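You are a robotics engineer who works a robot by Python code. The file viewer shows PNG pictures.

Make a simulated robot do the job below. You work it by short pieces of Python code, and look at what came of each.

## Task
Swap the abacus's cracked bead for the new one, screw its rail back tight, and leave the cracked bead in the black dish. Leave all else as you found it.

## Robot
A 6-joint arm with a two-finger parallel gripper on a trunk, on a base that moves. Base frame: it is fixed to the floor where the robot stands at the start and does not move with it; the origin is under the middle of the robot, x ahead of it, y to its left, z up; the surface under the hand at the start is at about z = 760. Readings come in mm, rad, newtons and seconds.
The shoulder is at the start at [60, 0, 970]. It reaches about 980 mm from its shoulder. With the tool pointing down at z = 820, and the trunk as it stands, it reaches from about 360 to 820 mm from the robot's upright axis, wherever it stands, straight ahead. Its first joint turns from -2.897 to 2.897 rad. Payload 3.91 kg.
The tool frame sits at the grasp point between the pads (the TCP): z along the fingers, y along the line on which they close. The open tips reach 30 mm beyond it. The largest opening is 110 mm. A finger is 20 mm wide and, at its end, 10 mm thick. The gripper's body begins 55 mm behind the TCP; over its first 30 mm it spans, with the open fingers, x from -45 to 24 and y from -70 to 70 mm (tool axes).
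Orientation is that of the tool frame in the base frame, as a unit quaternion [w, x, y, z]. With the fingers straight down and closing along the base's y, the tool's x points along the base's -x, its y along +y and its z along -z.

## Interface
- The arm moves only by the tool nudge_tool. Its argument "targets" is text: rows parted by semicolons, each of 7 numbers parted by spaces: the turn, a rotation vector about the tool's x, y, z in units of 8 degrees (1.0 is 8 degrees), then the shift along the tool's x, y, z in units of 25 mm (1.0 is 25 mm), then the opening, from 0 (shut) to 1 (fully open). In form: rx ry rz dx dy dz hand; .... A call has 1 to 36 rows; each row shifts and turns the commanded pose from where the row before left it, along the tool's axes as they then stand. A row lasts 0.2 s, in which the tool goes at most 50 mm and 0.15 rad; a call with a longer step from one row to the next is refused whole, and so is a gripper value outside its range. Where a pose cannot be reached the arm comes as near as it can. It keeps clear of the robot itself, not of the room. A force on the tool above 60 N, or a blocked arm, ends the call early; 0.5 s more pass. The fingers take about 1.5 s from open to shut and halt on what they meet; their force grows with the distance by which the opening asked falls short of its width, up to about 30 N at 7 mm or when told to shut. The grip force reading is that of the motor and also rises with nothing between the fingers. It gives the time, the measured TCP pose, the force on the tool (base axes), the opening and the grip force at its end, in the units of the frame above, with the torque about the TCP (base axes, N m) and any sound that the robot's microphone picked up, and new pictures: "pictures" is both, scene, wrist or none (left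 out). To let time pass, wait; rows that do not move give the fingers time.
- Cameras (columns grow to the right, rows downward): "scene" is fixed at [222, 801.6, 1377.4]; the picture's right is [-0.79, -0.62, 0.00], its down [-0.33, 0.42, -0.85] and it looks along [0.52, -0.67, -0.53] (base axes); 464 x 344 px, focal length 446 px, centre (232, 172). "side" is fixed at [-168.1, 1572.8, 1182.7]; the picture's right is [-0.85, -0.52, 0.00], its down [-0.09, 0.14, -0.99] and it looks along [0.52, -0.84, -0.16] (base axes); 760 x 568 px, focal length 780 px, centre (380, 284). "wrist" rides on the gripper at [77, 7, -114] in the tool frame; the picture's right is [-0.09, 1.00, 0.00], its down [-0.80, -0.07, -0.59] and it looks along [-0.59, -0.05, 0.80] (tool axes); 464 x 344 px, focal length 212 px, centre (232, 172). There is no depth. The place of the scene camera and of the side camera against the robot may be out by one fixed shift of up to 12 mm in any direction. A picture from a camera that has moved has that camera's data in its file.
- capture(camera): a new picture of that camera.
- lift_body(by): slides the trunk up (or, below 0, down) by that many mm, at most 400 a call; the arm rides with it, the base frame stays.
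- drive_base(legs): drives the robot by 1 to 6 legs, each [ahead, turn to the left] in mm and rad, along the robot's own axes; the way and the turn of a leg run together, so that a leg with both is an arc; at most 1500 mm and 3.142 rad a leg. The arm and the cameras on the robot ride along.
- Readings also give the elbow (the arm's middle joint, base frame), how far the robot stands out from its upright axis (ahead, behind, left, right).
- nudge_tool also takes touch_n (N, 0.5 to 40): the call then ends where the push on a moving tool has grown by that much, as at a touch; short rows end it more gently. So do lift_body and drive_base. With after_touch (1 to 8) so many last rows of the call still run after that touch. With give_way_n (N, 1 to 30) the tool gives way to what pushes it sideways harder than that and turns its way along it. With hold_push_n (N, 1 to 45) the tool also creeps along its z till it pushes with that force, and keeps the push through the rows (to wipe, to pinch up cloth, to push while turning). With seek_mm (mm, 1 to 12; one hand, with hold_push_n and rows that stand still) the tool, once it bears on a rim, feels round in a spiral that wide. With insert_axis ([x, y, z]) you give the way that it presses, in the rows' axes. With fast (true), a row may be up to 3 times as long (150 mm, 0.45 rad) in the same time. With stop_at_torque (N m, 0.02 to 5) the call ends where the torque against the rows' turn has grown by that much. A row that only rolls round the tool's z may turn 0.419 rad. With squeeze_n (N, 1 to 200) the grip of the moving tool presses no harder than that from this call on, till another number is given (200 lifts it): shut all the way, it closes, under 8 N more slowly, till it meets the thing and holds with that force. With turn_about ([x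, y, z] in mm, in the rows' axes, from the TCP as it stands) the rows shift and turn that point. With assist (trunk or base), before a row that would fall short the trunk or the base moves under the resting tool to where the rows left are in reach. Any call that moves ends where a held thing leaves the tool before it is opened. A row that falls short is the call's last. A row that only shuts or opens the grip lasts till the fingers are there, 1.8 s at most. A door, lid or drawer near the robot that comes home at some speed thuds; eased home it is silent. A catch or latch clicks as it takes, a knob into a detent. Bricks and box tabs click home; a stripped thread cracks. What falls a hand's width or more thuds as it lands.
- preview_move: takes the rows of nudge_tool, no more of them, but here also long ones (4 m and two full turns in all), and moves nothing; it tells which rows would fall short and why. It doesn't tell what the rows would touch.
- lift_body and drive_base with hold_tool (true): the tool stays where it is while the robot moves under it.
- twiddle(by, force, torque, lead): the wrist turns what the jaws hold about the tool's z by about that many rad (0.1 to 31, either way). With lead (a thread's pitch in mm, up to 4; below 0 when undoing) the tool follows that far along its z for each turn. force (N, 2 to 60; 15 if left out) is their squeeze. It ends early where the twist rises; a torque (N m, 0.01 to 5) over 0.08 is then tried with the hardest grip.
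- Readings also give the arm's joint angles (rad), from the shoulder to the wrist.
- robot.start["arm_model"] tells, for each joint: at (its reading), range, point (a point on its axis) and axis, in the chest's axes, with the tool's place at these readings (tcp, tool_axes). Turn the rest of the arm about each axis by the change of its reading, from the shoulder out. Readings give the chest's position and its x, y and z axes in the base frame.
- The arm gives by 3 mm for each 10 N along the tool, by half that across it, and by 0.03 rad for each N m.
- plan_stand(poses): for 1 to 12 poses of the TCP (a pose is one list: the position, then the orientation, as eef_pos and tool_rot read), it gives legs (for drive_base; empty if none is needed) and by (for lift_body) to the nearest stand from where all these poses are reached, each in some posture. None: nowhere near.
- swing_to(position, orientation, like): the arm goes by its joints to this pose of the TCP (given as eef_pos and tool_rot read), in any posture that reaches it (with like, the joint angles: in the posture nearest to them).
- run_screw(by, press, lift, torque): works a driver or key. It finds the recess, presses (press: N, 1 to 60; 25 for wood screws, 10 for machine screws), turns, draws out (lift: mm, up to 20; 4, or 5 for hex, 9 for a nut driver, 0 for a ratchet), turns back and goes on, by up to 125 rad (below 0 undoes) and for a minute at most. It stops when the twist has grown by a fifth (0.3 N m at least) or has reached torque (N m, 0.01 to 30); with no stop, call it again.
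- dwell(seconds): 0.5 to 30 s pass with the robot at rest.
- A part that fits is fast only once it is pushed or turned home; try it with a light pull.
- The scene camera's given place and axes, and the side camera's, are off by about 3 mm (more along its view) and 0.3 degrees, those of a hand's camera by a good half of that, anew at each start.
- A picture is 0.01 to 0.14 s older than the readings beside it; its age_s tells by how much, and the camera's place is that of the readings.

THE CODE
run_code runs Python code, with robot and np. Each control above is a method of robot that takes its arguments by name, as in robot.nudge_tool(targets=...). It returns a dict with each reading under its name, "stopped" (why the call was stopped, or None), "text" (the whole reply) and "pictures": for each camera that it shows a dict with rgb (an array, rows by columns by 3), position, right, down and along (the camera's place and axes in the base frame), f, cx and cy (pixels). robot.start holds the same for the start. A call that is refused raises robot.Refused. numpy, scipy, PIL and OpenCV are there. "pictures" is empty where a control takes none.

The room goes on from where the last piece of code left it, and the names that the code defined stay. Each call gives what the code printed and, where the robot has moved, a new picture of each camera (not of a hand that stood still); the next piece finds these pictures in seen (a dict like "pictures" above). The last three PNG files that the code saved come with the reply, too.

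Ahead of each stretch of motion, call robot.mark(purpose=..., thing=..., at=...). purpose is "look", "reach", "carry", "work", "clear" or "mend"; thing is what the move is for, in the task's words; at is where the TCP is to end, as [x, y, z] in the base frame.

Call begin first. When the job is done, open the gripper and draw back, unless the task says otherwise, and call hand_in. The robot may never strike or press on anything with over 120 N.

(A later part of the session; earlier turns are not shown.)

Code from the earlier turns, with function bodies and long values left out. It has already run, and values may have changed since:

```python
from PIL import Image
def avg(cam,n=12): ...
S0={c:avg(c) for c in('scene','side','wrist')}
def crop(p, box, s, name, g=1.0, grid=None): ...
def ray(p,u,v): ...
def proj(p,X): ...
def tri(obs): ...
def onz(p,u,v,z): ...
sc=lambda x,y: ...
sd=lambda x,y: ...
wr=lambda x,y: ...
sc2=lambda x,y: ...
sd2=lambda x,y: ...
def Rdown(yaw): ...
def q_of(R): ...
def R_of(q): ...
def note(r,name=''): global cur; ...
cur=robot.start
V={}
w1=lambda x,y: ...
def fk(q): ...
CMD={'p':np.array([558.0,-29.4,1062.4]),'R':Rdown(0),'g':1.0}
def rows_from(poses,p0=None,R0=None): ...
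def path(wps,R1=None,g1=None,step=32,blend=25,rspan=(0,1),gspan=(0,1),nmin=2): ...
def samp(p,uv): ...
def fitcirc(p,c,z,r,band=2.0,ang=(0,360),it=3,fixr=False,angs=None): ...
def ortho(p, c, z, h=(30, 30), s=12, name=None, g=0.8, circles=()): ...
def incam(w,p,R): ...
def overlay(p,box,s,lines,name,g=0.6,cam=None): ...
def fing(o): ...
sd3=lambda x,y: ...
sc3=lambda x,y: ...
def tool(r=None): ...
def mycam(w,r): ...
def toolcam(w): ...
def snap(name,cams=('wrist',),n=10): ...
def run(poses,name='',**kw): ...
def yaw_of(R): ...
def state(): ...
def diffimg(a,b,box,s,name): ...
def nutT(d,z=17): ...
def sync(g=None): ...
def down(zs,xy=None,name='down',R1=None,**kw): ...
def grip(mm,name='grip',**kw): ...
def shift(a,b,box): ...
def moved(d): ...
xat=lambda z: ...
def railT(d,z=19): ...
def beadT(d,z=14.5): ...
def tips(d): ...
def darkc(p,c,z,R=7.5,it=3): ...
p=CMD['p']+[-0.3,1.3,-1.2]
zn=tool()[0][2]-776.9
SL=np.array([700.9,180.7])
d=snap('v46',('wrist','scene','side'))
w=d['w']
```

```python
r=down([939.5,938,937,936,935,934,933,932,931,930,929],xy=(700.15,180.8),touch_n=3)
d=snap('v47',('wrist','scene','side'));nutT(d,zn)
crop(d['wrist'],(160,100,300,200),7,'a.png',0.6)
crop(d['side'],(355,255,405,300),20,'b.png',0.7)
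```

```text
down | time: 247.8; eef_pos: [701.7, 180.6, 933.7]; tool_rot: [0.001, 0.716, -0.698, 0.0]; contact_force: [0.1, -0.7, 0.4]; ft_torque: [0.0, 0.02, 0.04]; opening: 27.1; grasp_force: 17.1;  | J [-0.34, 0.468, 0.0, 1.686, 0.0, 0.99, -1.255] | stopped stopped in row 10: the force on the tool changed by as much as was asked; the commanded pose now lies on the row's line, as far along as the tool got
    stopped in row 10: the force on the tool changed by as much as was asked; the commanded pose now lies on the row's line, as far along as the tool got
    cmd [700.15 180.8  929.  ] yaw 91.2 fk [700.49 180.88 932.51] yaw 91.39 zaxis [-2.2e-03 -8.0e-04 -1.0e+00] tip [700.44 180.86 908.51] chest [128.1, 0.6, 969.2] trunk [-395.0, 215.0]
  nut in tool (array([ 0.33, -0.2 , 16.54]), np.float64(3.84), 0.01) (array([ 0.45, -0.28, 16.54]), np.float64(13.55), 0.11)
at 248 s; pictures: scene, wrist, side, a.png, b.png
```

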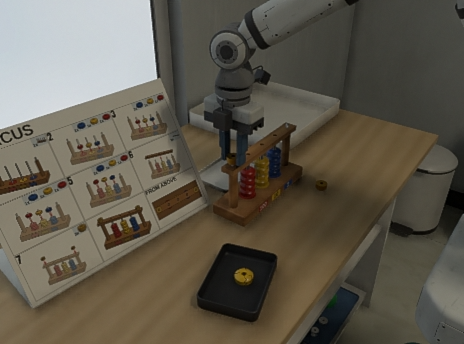

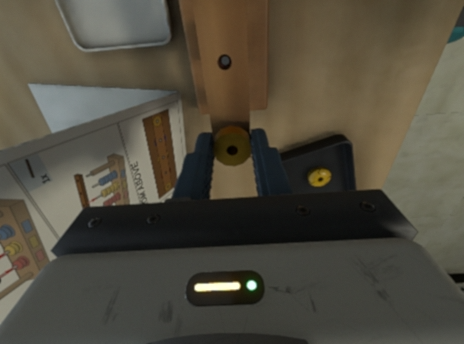

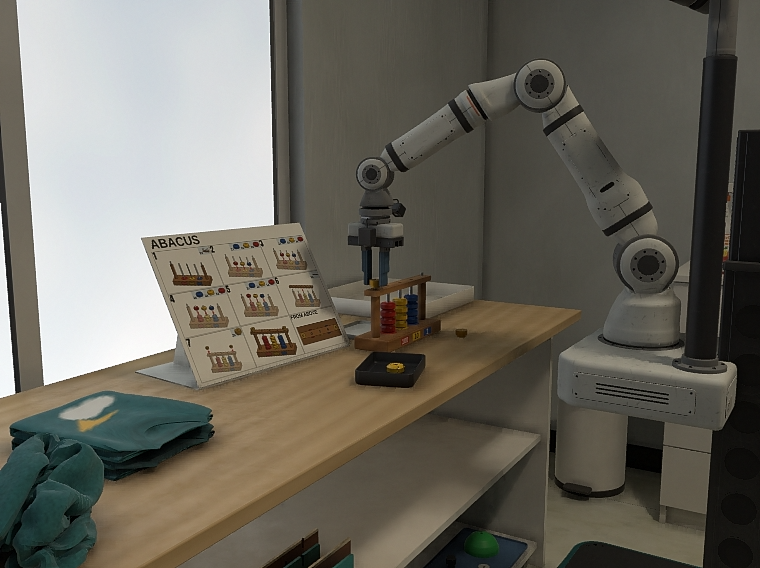

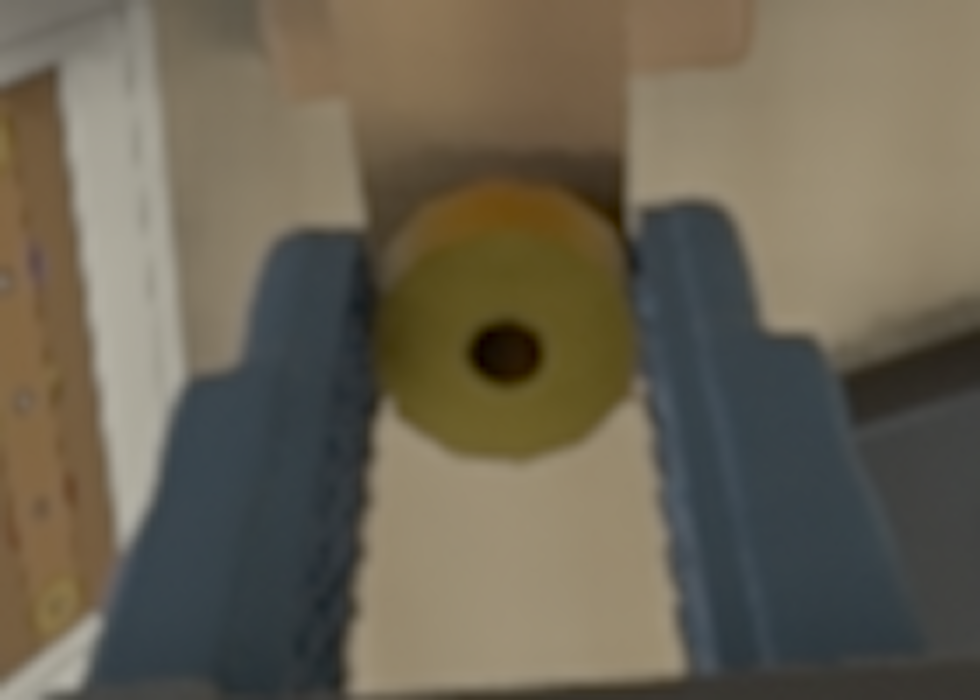

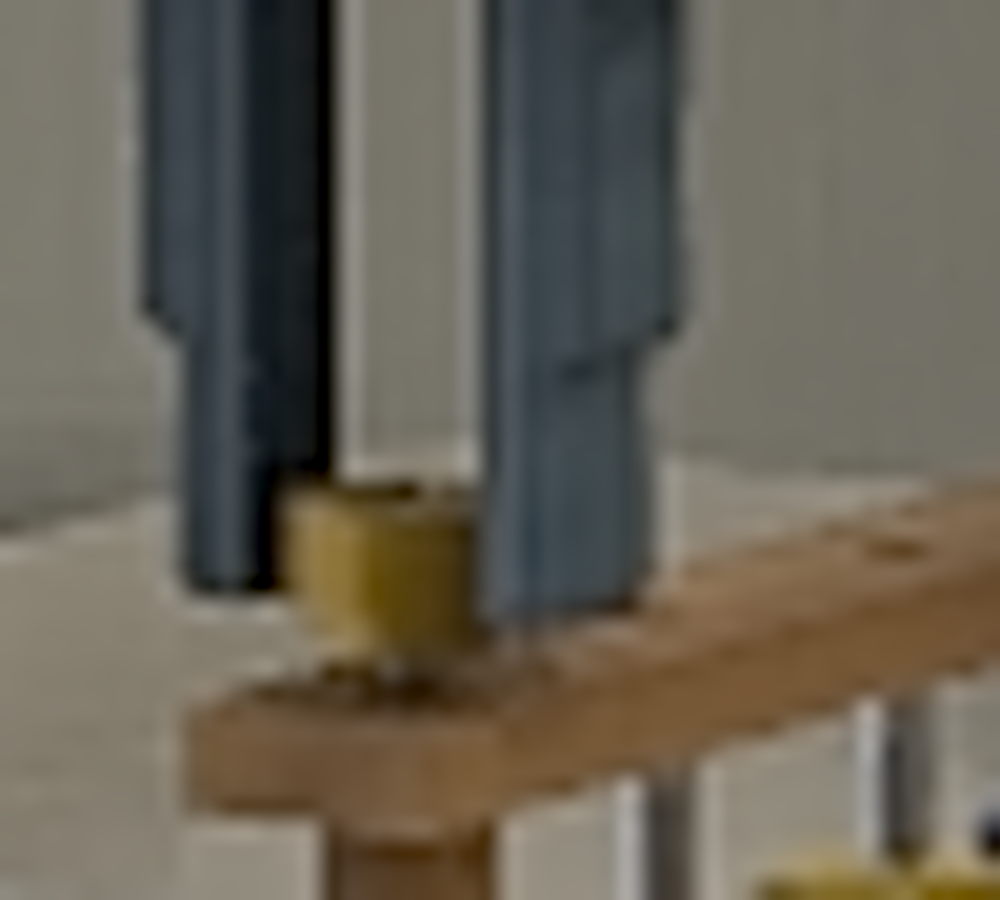

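```python
robot.mark(purpose='work',thing="the rail's left nut",at=[700.8,180.8,926.5])
r=note(robot.twiddle(by=31,lead=1.5,torque=0.25),'twiddle');state()
d=snap('v48',('wrist','scene','side'));nutT(d,tool()[0][2]-909.7);moved(d)
crop(d['wrist'],(140,70,330,200),6,'a.png',0.6)
A=crop(S0['side'],(355,255,405,300),12,None,0.7);B=crop(d['side'],(355,255,405,300),12,None,0.7);Image.fromarray(np.hstack([A,B])).save('b.png')
```

```text
twiddle | time: 315.8; eef_pos: [701.0, 180.3, 924.6]; tool_rot: [0.003, 0.942, -0.337, 0.001]; contact_force: [-0.4, 0.2, 0.7]; mean force: [-0.28, -0.08, 0.26]; ft_torque: [-0.02, -0.03, 0.02]; opening: 43.2; grasp_force: 0.1;  | J [-0.344, 0.475, 0.0, 1.695, -0.009, 0.972, -2.108] | stopped the twist at the wrist rose to the torque asked for
    fingers rolled: 26.32
strokes: 12
stopped: the twist at the wrist rose to the torque asked for
    cmd [700.15 180.8  932.51] yaw 91.2 fk [700.28 181.49 925.75] yaw 140.79 zaxis [ 0.0022 -0.0071 -1.    ] tip [700.33 181.32 901.76] chest [128.2, 0.6, 969.2] trunk [-395.0, 215.0]
  nut in tool (array([-0.09, -0.14, 16.05]), np.float64(3.77), 0.09) (array([-0.3 , -0.21, 16.05]), np.float64(13.99), 0.12)
scene {'lab1': [-0.68, -0.38], 'lab100': [-0.84, -0.31], 'cornerL': [-0.75, -0.39]}
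side {'lab1': [-0.8, -0.08], 'lab100': [-0.88, -0.09], 'postL': [-0.89, 0.05], 'postR': [-0.4, 6.99]}
at 316 s; pictures: scene, wrist, side, a.png, b.png
```

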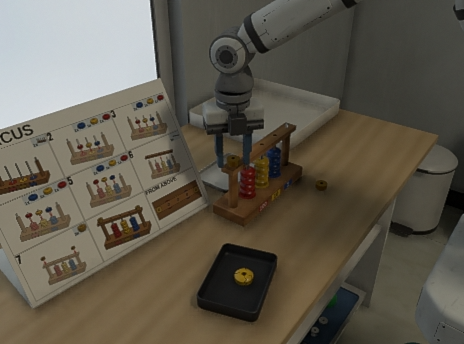

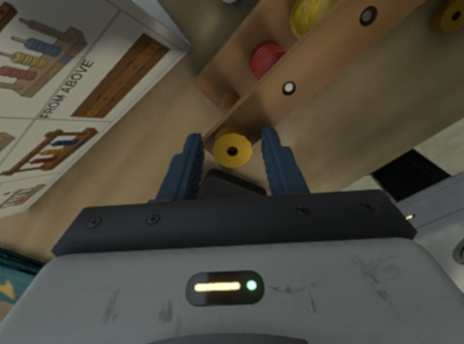

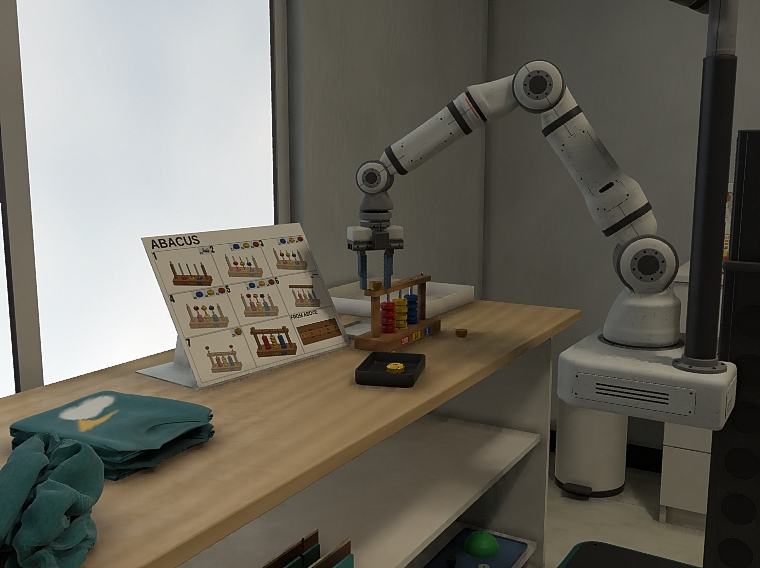

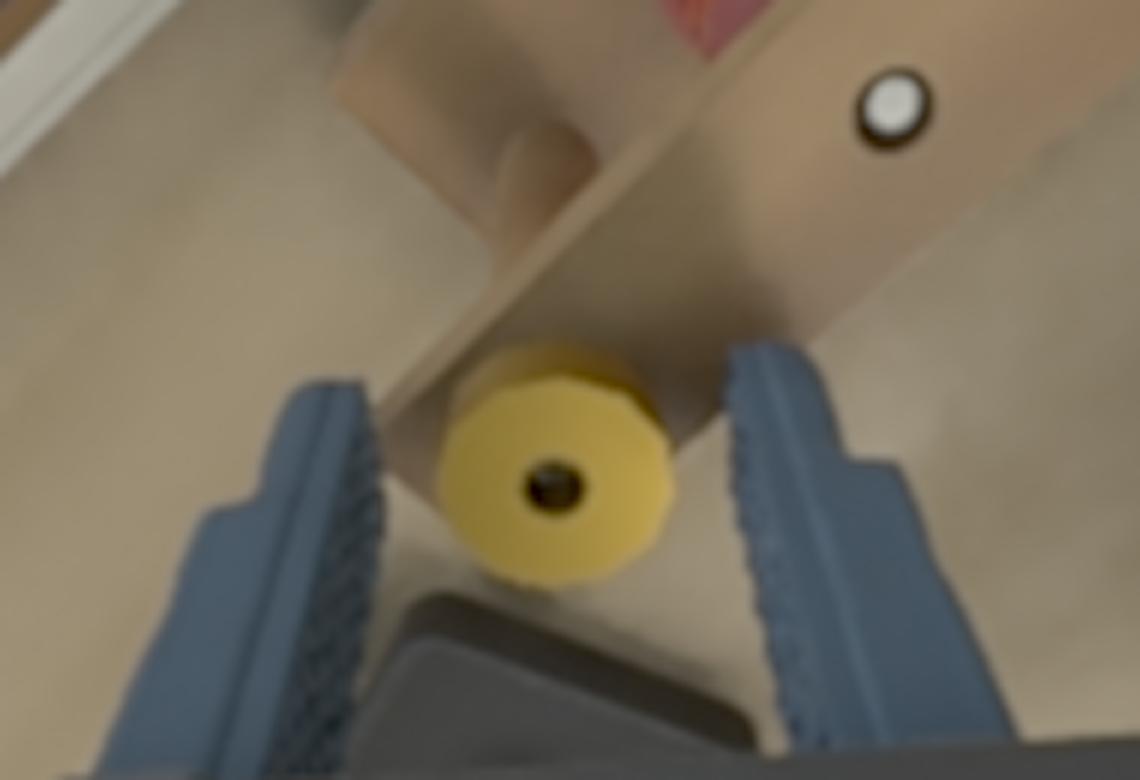

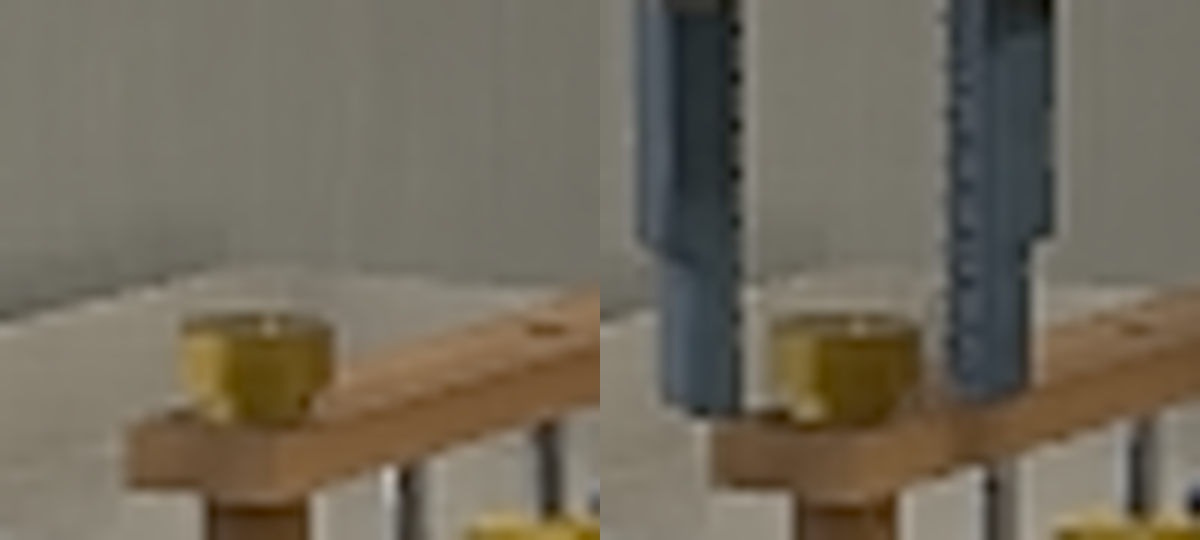

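```python
sync(43/110)
robot.mark(purpose='reach',thing="the rail's right nut",at=[599.8,-35.2,794])
p0=CMD['p'].copy()
r=run(path([[p0[0],p0[1],975],[599.8,-35.2,950],[599.8,-35.2,800]],R1=Rdown(90.2),blend=45,rspan=(0.06,0.7),g1=41/110),'to nutR')
d=snap('v49',('wrist','scene','side'));zn=tool()[0][2]-776.9;print(zn);nutT(d,zn);print(fitcirc(d['w'],(600,-35.3),776.9,4,band=3))
crop(d['wrist'],(160,100,300,200),7,'a.png',0.6)
A=crop(S0['side'],(355,255,405,300),12,None,0.7);B=crop(d['side'],(355,255,405,300),12,None,0.7);Image.fromarray(np.hstack([A,B])).save('b.png')
print('nutL shift',shift(S0['side'],d['side'],(368,278,385,289)),'rail end',shift(S0['side'],d['side'],(363,290,383,299)))
```

```text
to nutR | time: 319.7; eef_pos: [597.7, -36.1, 799.0]; tool_rot: [-0.001, 0.708, -0.706, 0.001]; contact_force: [-0.4, 0.0, 0.2]; ft_torque: [-0.01, -0.06, -0.01]; opening: 43.2; grasp_force: 0.0;  | J [0.087, 0.443, 0.0, 2.217, 0.002, 0.48, -1.663] | stopped None
    cmd [599.8 -35.2 800. ] yaw 90.2 fk [597.58 -35.82 799.51] yaw 90.20 zaxis [ 1.8e-03  8.0e-04 -1.0e+00] tip [597.62 -35.8  775.51] chest [128.0, 0.6, 969.2] trunk [-395.0, 215.0]
22.61113245594936
  nut in tool (array([-0.32, -2.33, 22.61]), np.float64(3.9), 0.01) (array([-0.21, -2.34, 22.61]), np.float64(13.72), 0.08)
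(array([599.96, -35.48, 776.9 ]), np.float64(3.9), 0.01)
nutL shift [-0.71 -0.01] rail end [-1.01 -0.06]
at 320 s; pictures: scene, wrist, side, a.png, b.png
```

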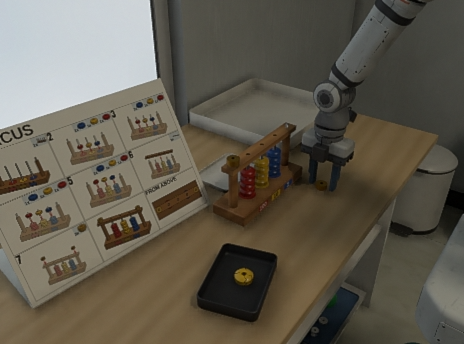

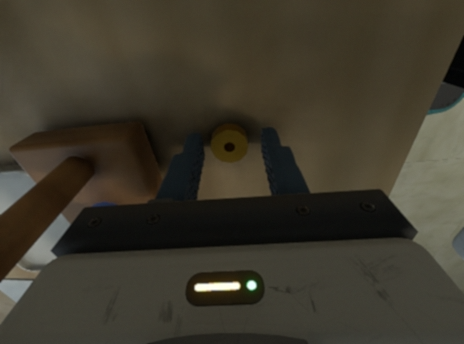

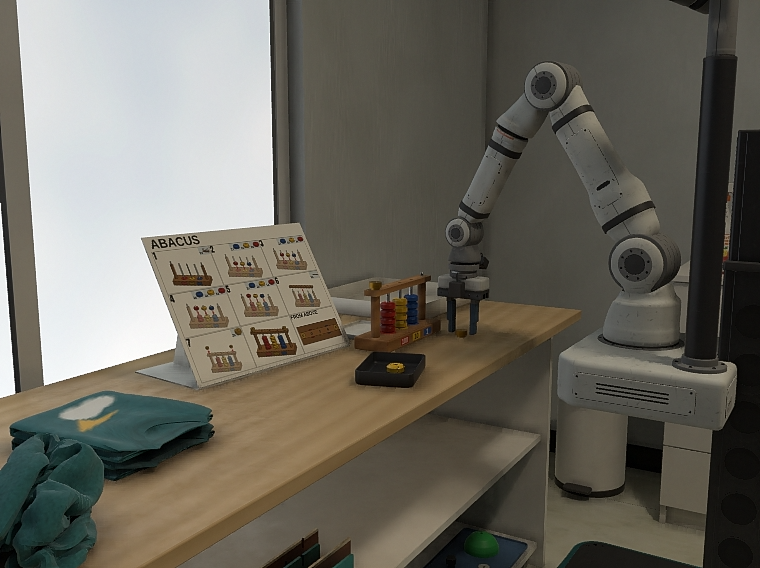

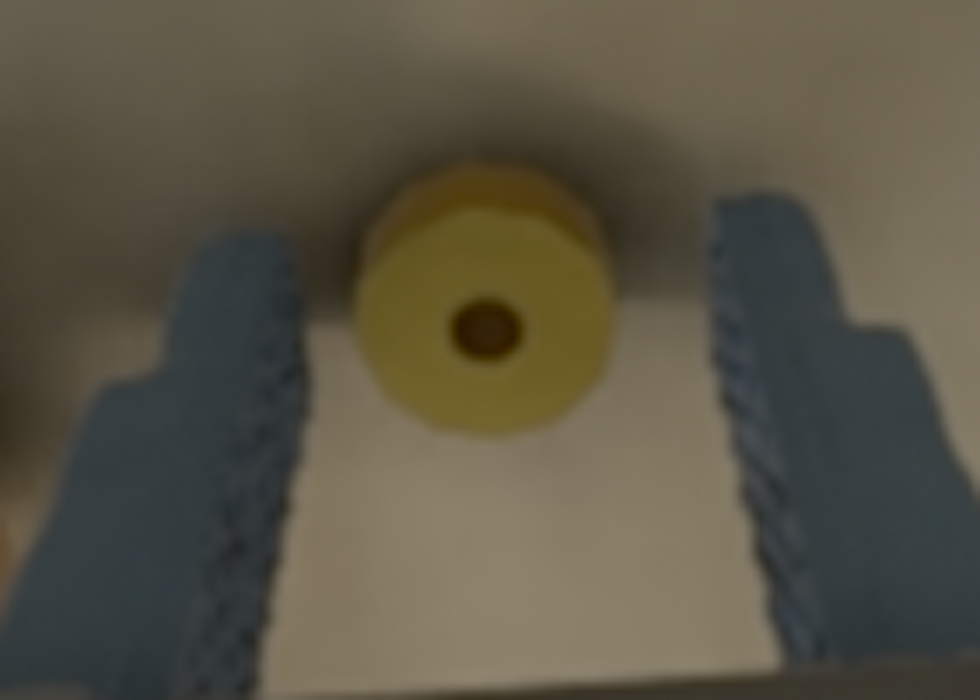

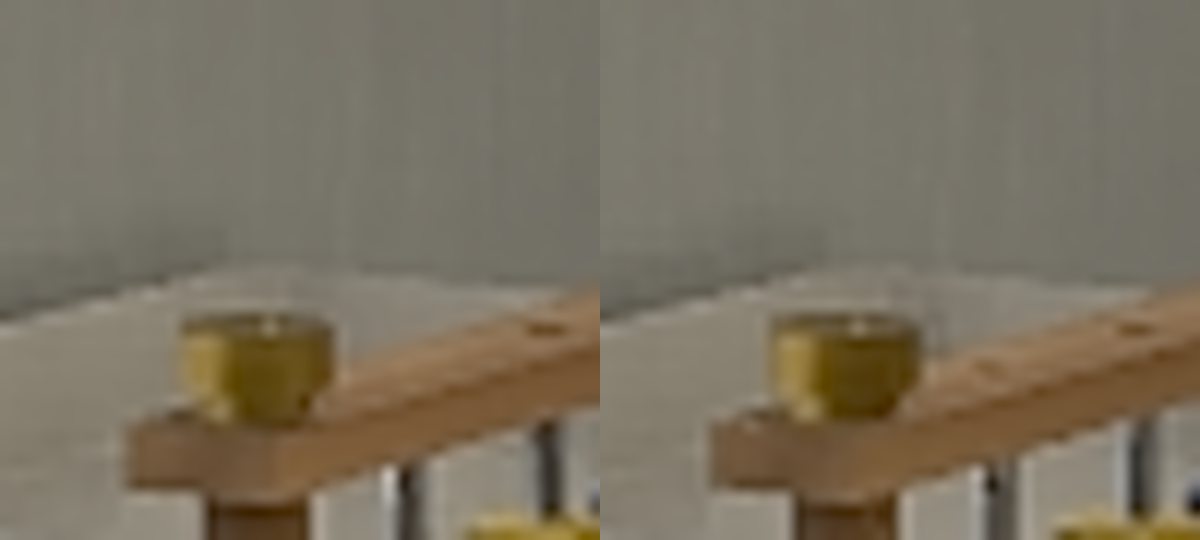

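```python
CMD['p']=CMD['p']-[1.3,0.3,0.3]
p=CMD['p']+[1.7,0.6,-5.7]
r=run([(CMD['p']+[1.2,0.4,-3.5],CMD['R'],37/110),(p,CMD['R'],37/110),(p,CMD['R'],37/110),(p,CMD['R'],0)],'close',squeeze_n=20)
assert 25<cur['opening']<29
d=snap('v50');zn=tool()[0][2]-776.9;print(zn);nutT(d,zn)
SR=np.array([705.3,-35.1])
robot.mark(purpose='carry',thing="the rail's right nut",at=[*SR,933])
r=run(path([[p[0],p[1],945],[665,-35.1,992],[*SR,982]],blend=45),'over studR')
d=snap('v51',('wrist','scene','side'));nutT(d,zn);moved(d)
crop(d['wrist'],(170,60,300,205),7,'a.png',0.7)
w=d['w']
for z in(902,904,906):print(fitcirc(w,SR,z,3,band=1.5))
A=ortho(V['v45']['w'],(701.25,180.65),904,(20,20),14,circles=[(701.25,180.65,3.5)]);B=ortho(w,SR,904,(20,20),14,circles=[(*SR,3.5)]);Image.fromarray(np.hstack([A,B])).save('b.png')
```

```text
close | time: 321.1; eef_pos: [600.6, -34.3, 793.8]; tool_rot: [0.0, 0.708, -0.706, 0.001]; contact_force: [0.1, -0.5, 0.4]; mean force: [-0.19, 0.09, 0.6]; ft_torque: [0.02, -0.01, 0.0]; opening: 27.4; grasp_force: 17.5;  | J [0.084, 0.461, 0.0, 2.208, 0.002, 0.471, -1.658] | stopped None
    cmd [600.2 -34.9 794. ] yaw 90.2 fk [601.05 -34.88 793.92] yaw 90.09 zaxis [ 1.8e-03  8.0e-04 -1.0e+00] tip [601.09 -34.86 769.92] chest [128.1, 0.6, 969.2] trunk [-395.0, 215.0]
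17.02436960168677
  nut in tool (array([ 1.37, -0.28, 17.02]), np.float64(3.94), 0.01) (array([ 1.45, -0.24, 17.02]), np.float64(13.68), 0.12)
over studR | time: 323.8; eef_pos: [705.9, -34.1, 981.9]; tool_rot: [0.0, 0.708, -0.706, 0.001]; contact_force: [0.4, -0.6, -0.3]; ft_torque: [-0.03, 0.0, 0.01]; opening: 27.1; grasp_force: 17.3;  | J [0.066, 0.358, 0.0, 1.714, 0.002, 1.066, -1.641] | stopped None
    cmd [705.3 -35.1 982. ] yaw 90.2 fk [706.1  -34.17 981.54] yaw 90.19 zaxis [ 0.0038  0.0015 -1.    ] tip [706.19 -34.14 957.54] chest [128.0, 0.6, 969.2] trunk [-395.0, 215.0]
  nut in tool (array([ 1.36, -0.27, 17.02]), np.float64(4.09), 0.0) (array([ 1.31, -0.25, 17.02]), np.float64(13.53), 0.13)
scene {'lab1': [-0.56, -0.53], 'lab100': [-0.82, -0.33], 'cornerL': [-0.72, -0.4]}
side {'lab1': [-0.82, -0.13], 'lab100': [-0.87, -0.09], 'postL': [-0.89, 0.08], 'postR': [-0.51, -0.06]}
(array([707.3 , -34.02, 902.  ]), np.float64(3.09), 0.12)
(array([707.2 , -34.83, 904.  ]), np.float64(3.06), 0.11)
(array([707.13, -35.64, 906.  ]), np.float64(3.03), 0.11)
at 324 s; pictures: scene, wrist, side, a.png, b.png
```

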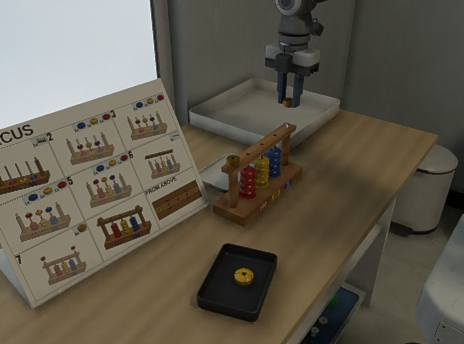

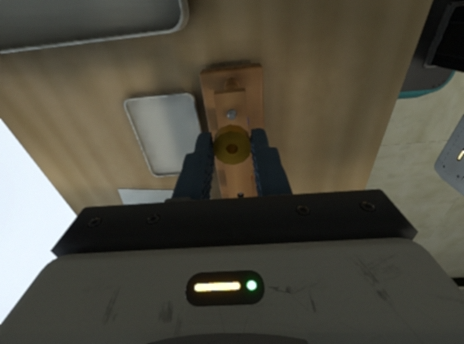

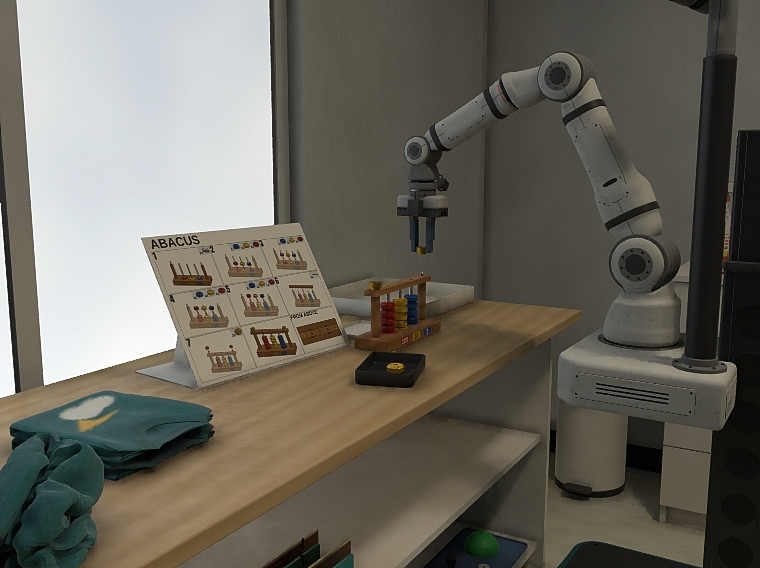

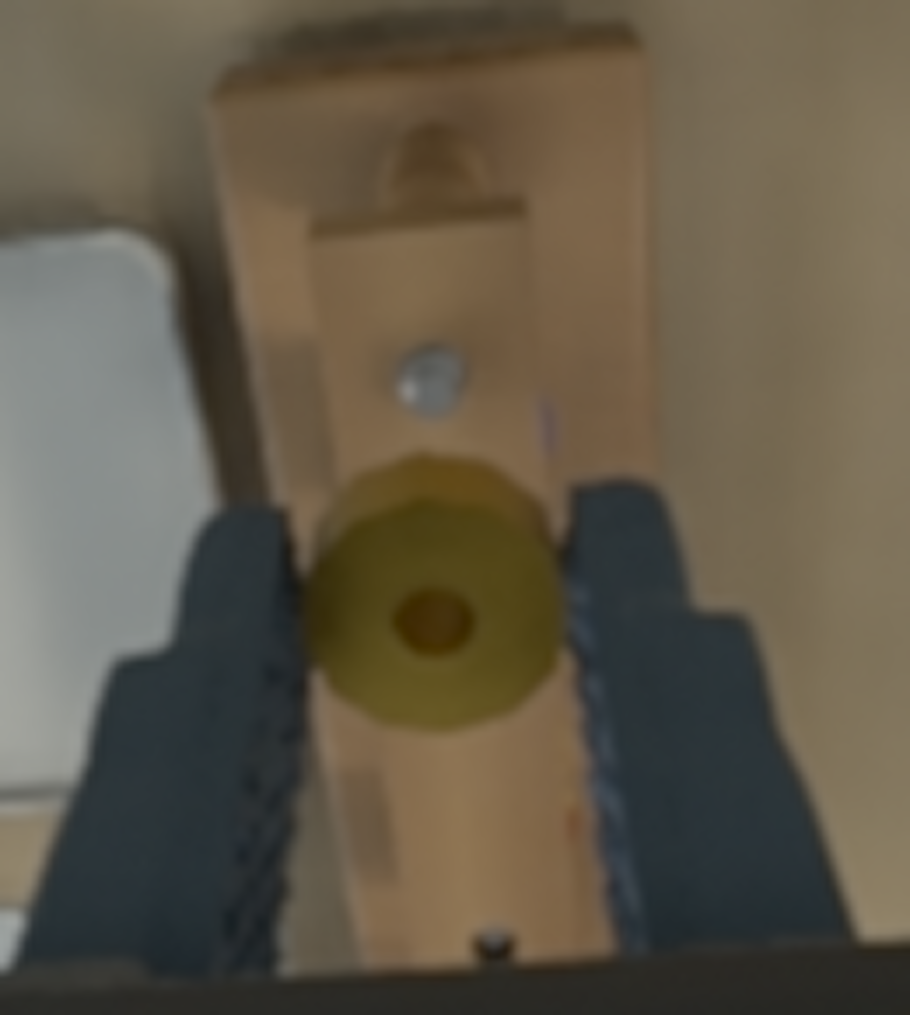

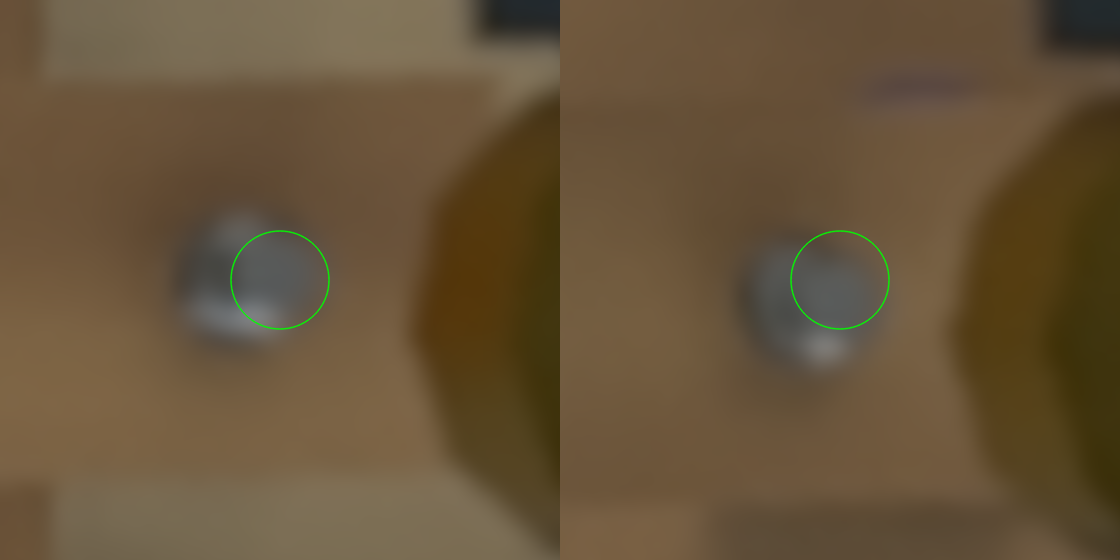

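```python
r=run(path([[705.9,-34.3,941.5]],step=14),'lower nutR')
d=snap('v52',('wrist','scene','side'))
p,R=tool();print('nut hole',p+R.apply([1.36,-0.27,33]))
crop(d['side'],(400,245,450,290),20,'b.png',0.7)
```

```text
lower nutR | time: 325.1; eef_pos: [706.3, -35.0, 940.4]; tool_rot: [0.0, 0.708, -0.706, 0.001]; contact_force: [0.9, -0.5, -1.1]; ft_torque: [0.03, -0.02, -0.01]; opening: 27.1; grasp_force: 17.7;  | J [0.066, 0.401, 0.0, 1.766, 0.002, 0.97, -1.641] | stopped None
    cmd [705.9 -34.3 941.5] yaw 90.2 fk [706.42 -34.22 941.81] yaw 90.18 zaxis [ 0.0048  0.0013 -1.    ] tip [706.53 -34.18 917.81] chest [128.2, 0.7, 969.2] trunk [-395.0, 215.0]
nut hole [706.84845107 -35.53105821 908.81007557]
at 325 s; pictures: scene, wrist, side, b.png
```

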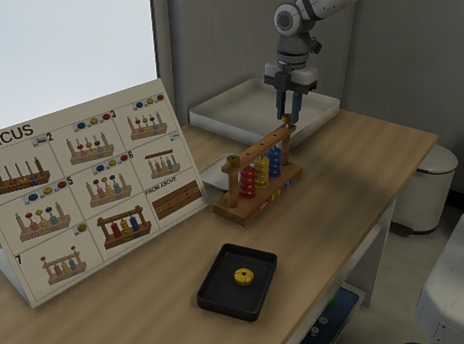

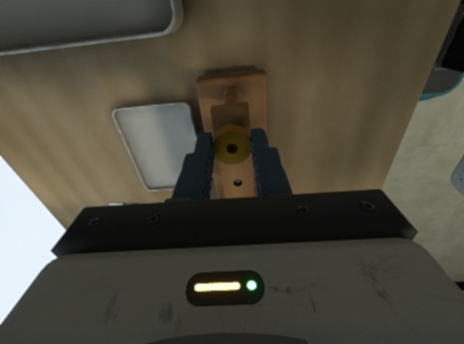

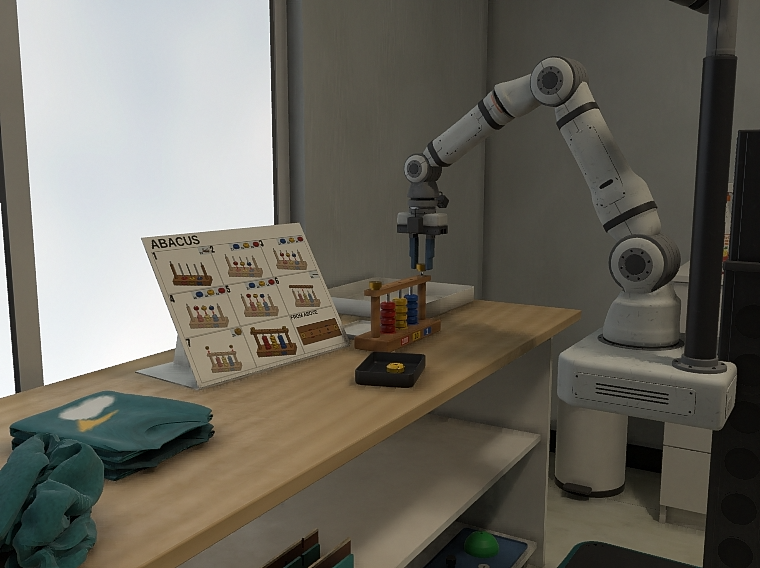

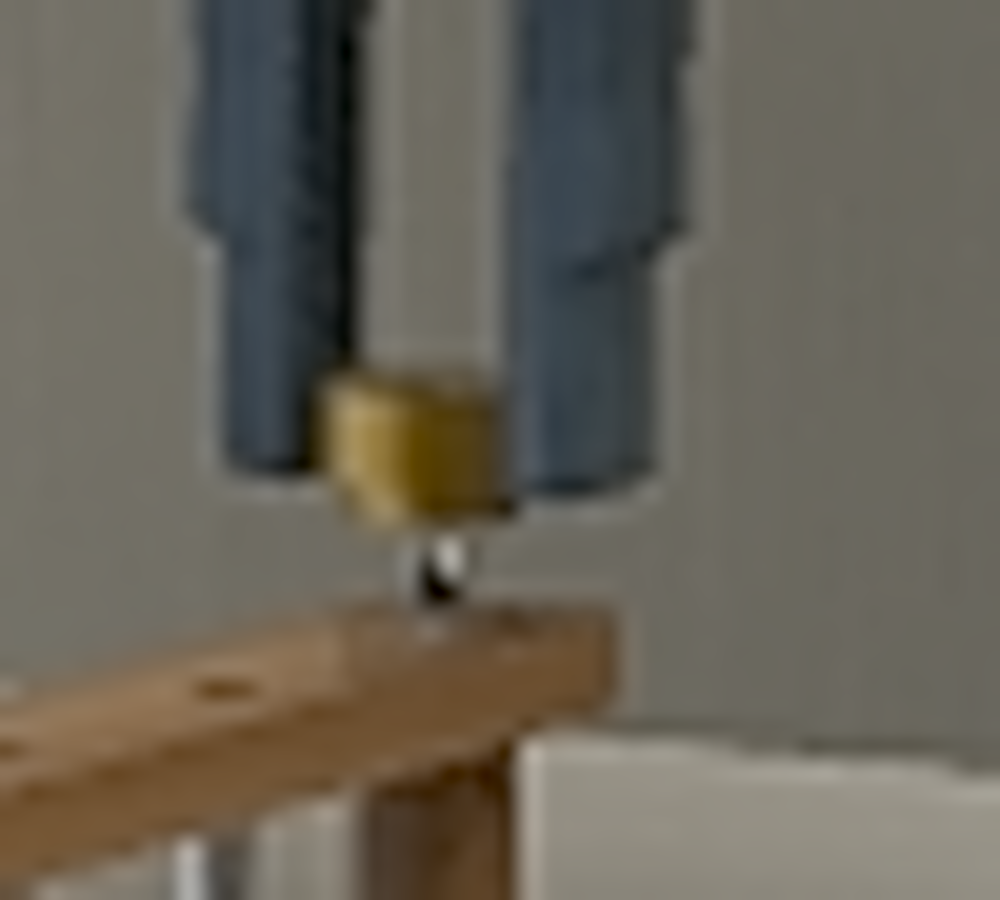

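```python
r=down([940,938.5,937,936,935,934,933,932,931,930,929],xy=(705.9,-34.0),touch_n=3)
d=snap('v53',('wrist','scene','side'));nutT(d,zn)
crop(d['wrist'],(160,100,300,200),7,'a.png',0.6)
crop(d['side'],(400,245,450,290),20,'b.png',0.7)
```

```text
down | time: 326.8; eef_pos: [706.6, -33.7, 935.7]; tool_rot: [0.0, 0.708, -0.706, 0.001]; contact_force: [-1.4, -0.9, -0.8]; ft_torque: [-0.04, -0.01, 0.0]; opening: 27.1; grasp_force: 17.4;  | J [0.065, 0.41, 0.0, 1.77, 0.0, 0.96, -1.639] | stopped stopped in row 6: the force on the tool changed by as much as was asked; the commanded pose now lies on the row's line, as far along as the tool got
    stopped in row 6: the force on the tool changed by as much as was asked; the commanded pose now lies on the row's line, as far along as the tool got
    cmd [705.9 -34.  929. ] yaw 90.2 fk [706.67 -34.05 935.83] yaw 90.19 zaxis [ 1.7e-03 -1.0e-04 -1.0e+00] tip [706.71 -34.05 911.83] chest [128.2, 0.6, 969.1] trunk [-395.0, 215.0]
  nut in tool (array([ 1.37, -0.17, 17.02]), np.float64(3.87), 0.0) (array([ 1.37, -0.26, 17.02]), np.float64(13.57), 0.13)
at 327 s; pictures: scene, wrist, side, a.png, b.png
```

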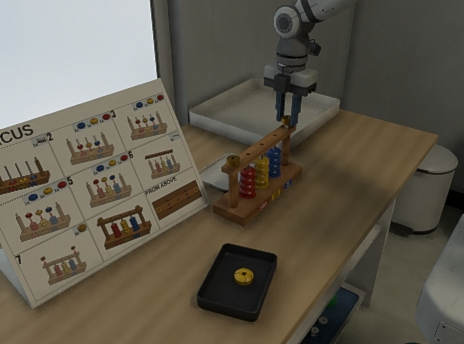

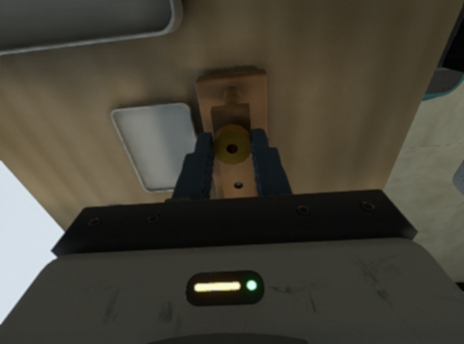

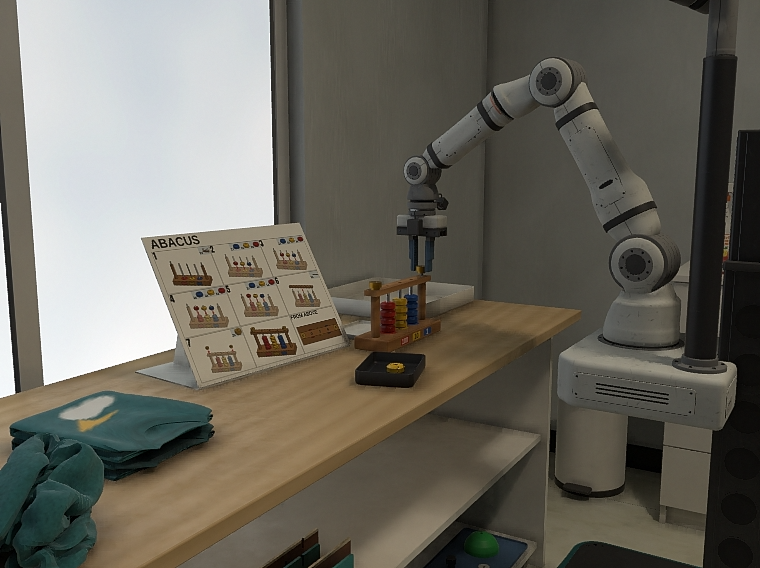

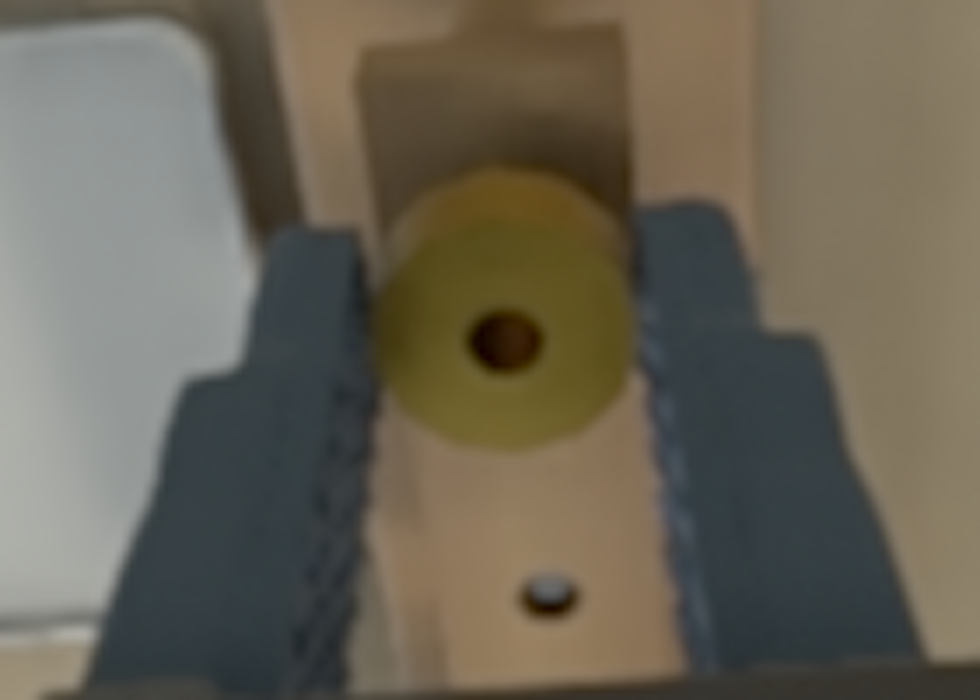

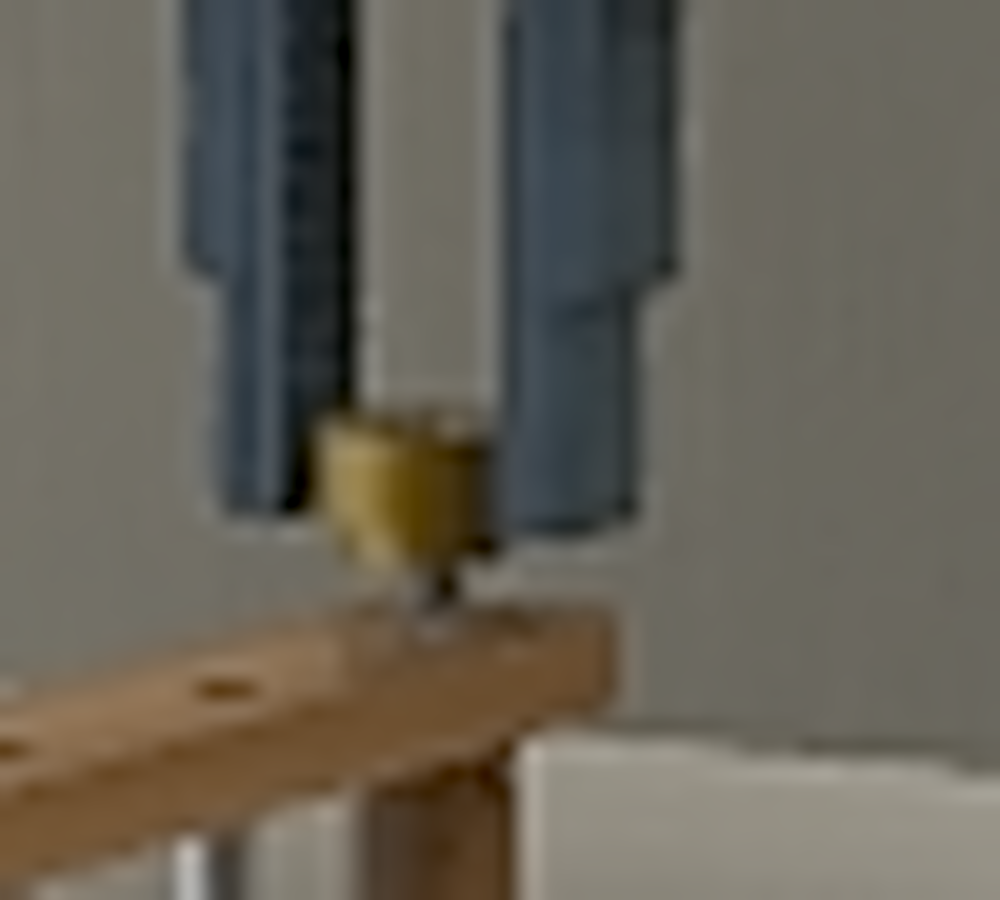

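```python
r=down([935.6,935,934.2,933.4,932.6,931.8,931,930,929],xy=(705.15,-34.4),touch_n=3.5)
d=snap('v54',('wrist','scene','side'));nutT(d,zn)
crop(d['wrist'],(160,100,300,200),7,'a.png',0.6)
crop(d['side'],(400,245,450,290),20,'b.png',0.7)
```

```text
down | time: 329.1; eef_pos: [705.4, -34.1, 934.2]; tool_rot: [0.0, 0.708, -0.706, 0.001]; contact_force: [-0.1, 0.1, 0.9]; ft_torque: [-0.02, 0.04, -0.02]; opening: 27.1; grasp_force: 17.6;  | J [0.066, 0.412, 0.0, 1.777, 0.0, 0.953, -1.641] | stopped stopped in row 9: the force on the tool changed by as much as was asked; the commanded pose now lies on the row's line, as far along as the tool got
    stopped in row 9: the force on the tool changed by as much as was asked; the commanded pose now lies on the row's line, as far along as the tool got
    cmd [705.15 -34.4  929.  ] yaw 90.2 fk [705.29 -34.48 932.53] yaw 90.25 zaxis [-3.e-04  0.e+00 -1.e+00] tip [705.28 -34.48 908.53] chest [128.1, 0.6, 969.1] trunk [-395.0, 215.0]
  nut in tool (array([ 1.34, -0.24, 17.02]), np.float64(3.78), 0.02) (array([ 1.29, -0.25, 17.02]), np.float64(13.53), 0.08)
at 329 s; pictures: scene, wrist, side, a.png, b.png
```

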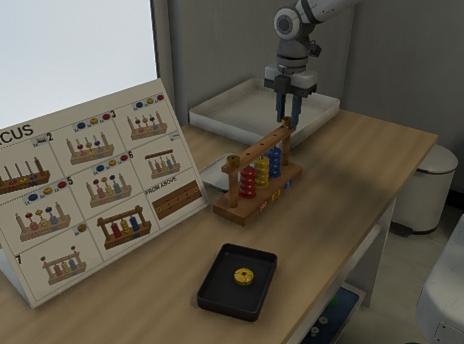

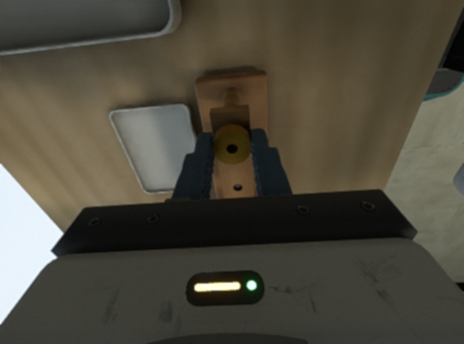

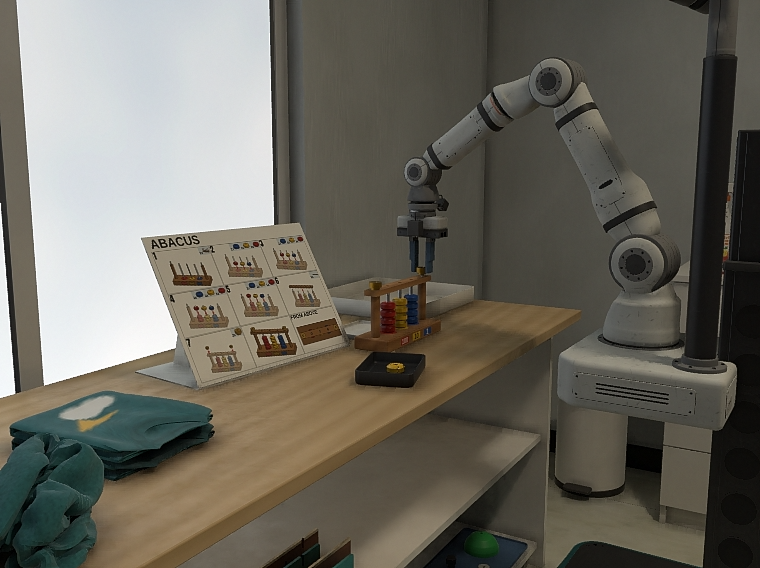

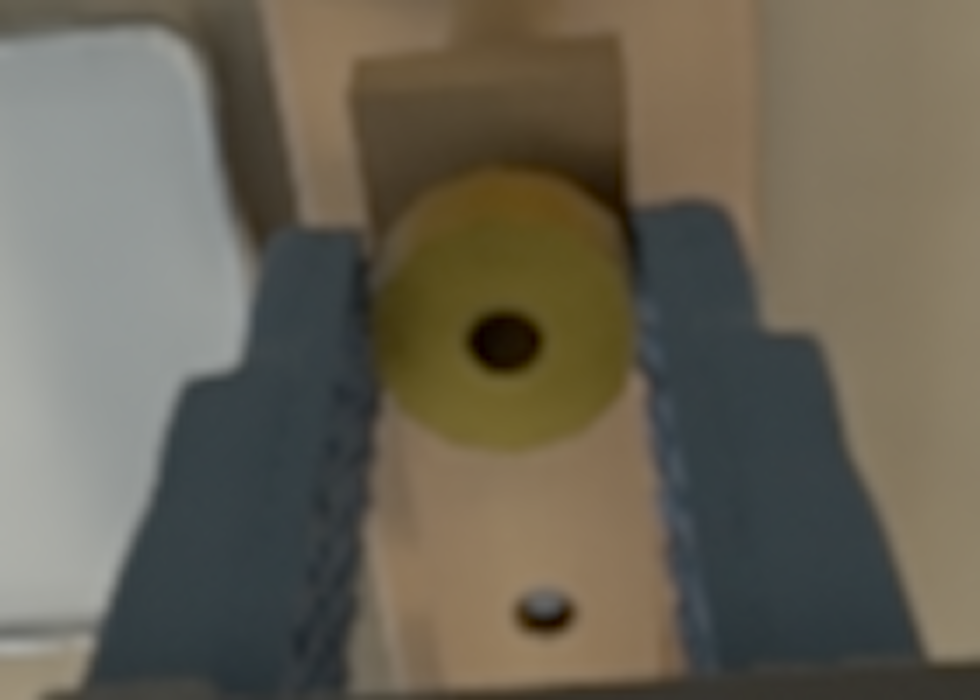

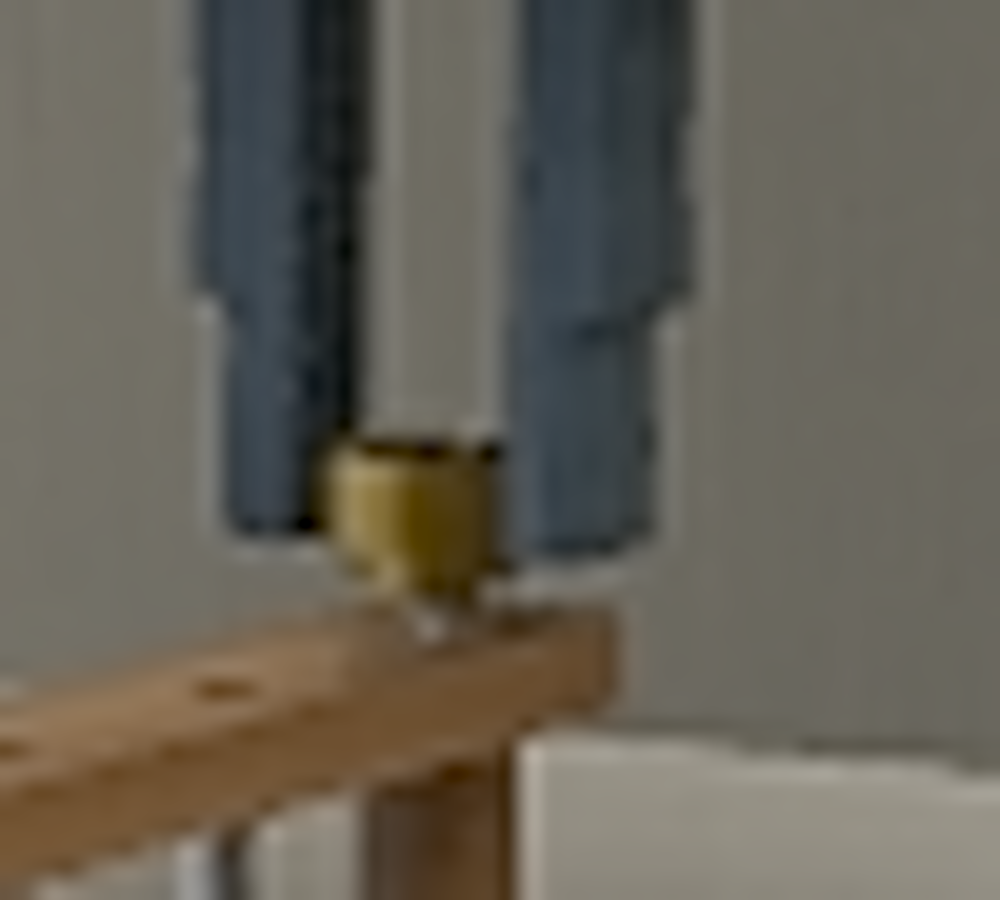

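```python
robot.mark(purpose='work',thing="the rail's right nut",at=[705.5,-35.3,926.5])
r=note(robot.twiddle(by=31,lead=1.5,torque=0.25),'twiddle');state()
d=snap('v55',('wrist','scene','side'));nutT(d,tool()[0][2]-909.7);moved(d)
crop(d['wrist'],(140,70,330,200),6,'a.png',0.6)
A=crop(S0['side'],(400,250,450,295),12,None,0.7);B=crop(d['side'],(400,250,450,295),12,None,0.7);Image.fromarray(np.hstack([A,B])).save('b.png')
```

```text
twiddle | time: 392.9; eef_pos: [706.2, -35.2, 926.5]; tool_rot: [-0.004, -0.485, 0.874, 0.0]; contact_force: [-1.3, -0.1, 0.5]; mean force: [-0.17, -0.01, 0.31]; ft_torque: [0.02, 0.02, -0.02]; opening: 42.6; grasp_force: 0.0;  | J [0.065, 0.421, 0.0, 1.777, -0.005, 0.948, -1.077] | stopped the twist at the wrist rose to the torque asked for
    fingers rolled: 26.721
strokes: 11
stopped: the twist at the wrist rose to the torque asked for
    cmd [705.15 -34.4  932.53] yaw 90.2 fk [705.93 -34.84 927.86] yaw 58.16 zaxis [-0.0046 -0.0038 -1.    ] tip [705.82 -34.93 903.86] chest [128.2, 0.6, 969.2] trunk [-395.0, 215.0]
  nut in tool (array([-0.29, -0.23, 18.16]), np.float64(3.85), 0.1) (array([-0.25, -0.02, 18.16]), np.float64(13.92), 0.14)
scene {'lab1': [-0.38, -0.42], 'lab100': [-0.7, -0.26], 'cornerL': [-0.61, -0.34]}
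side {'lab1': [-0.7, -0.12], 'lab100': [-0.86, -0.05], 'postL': [-0.91, 0.11], 'postR': [-0.27, -0.01]}
at 393 s; pictures: scene, wrist, side, a.png, b.png
```

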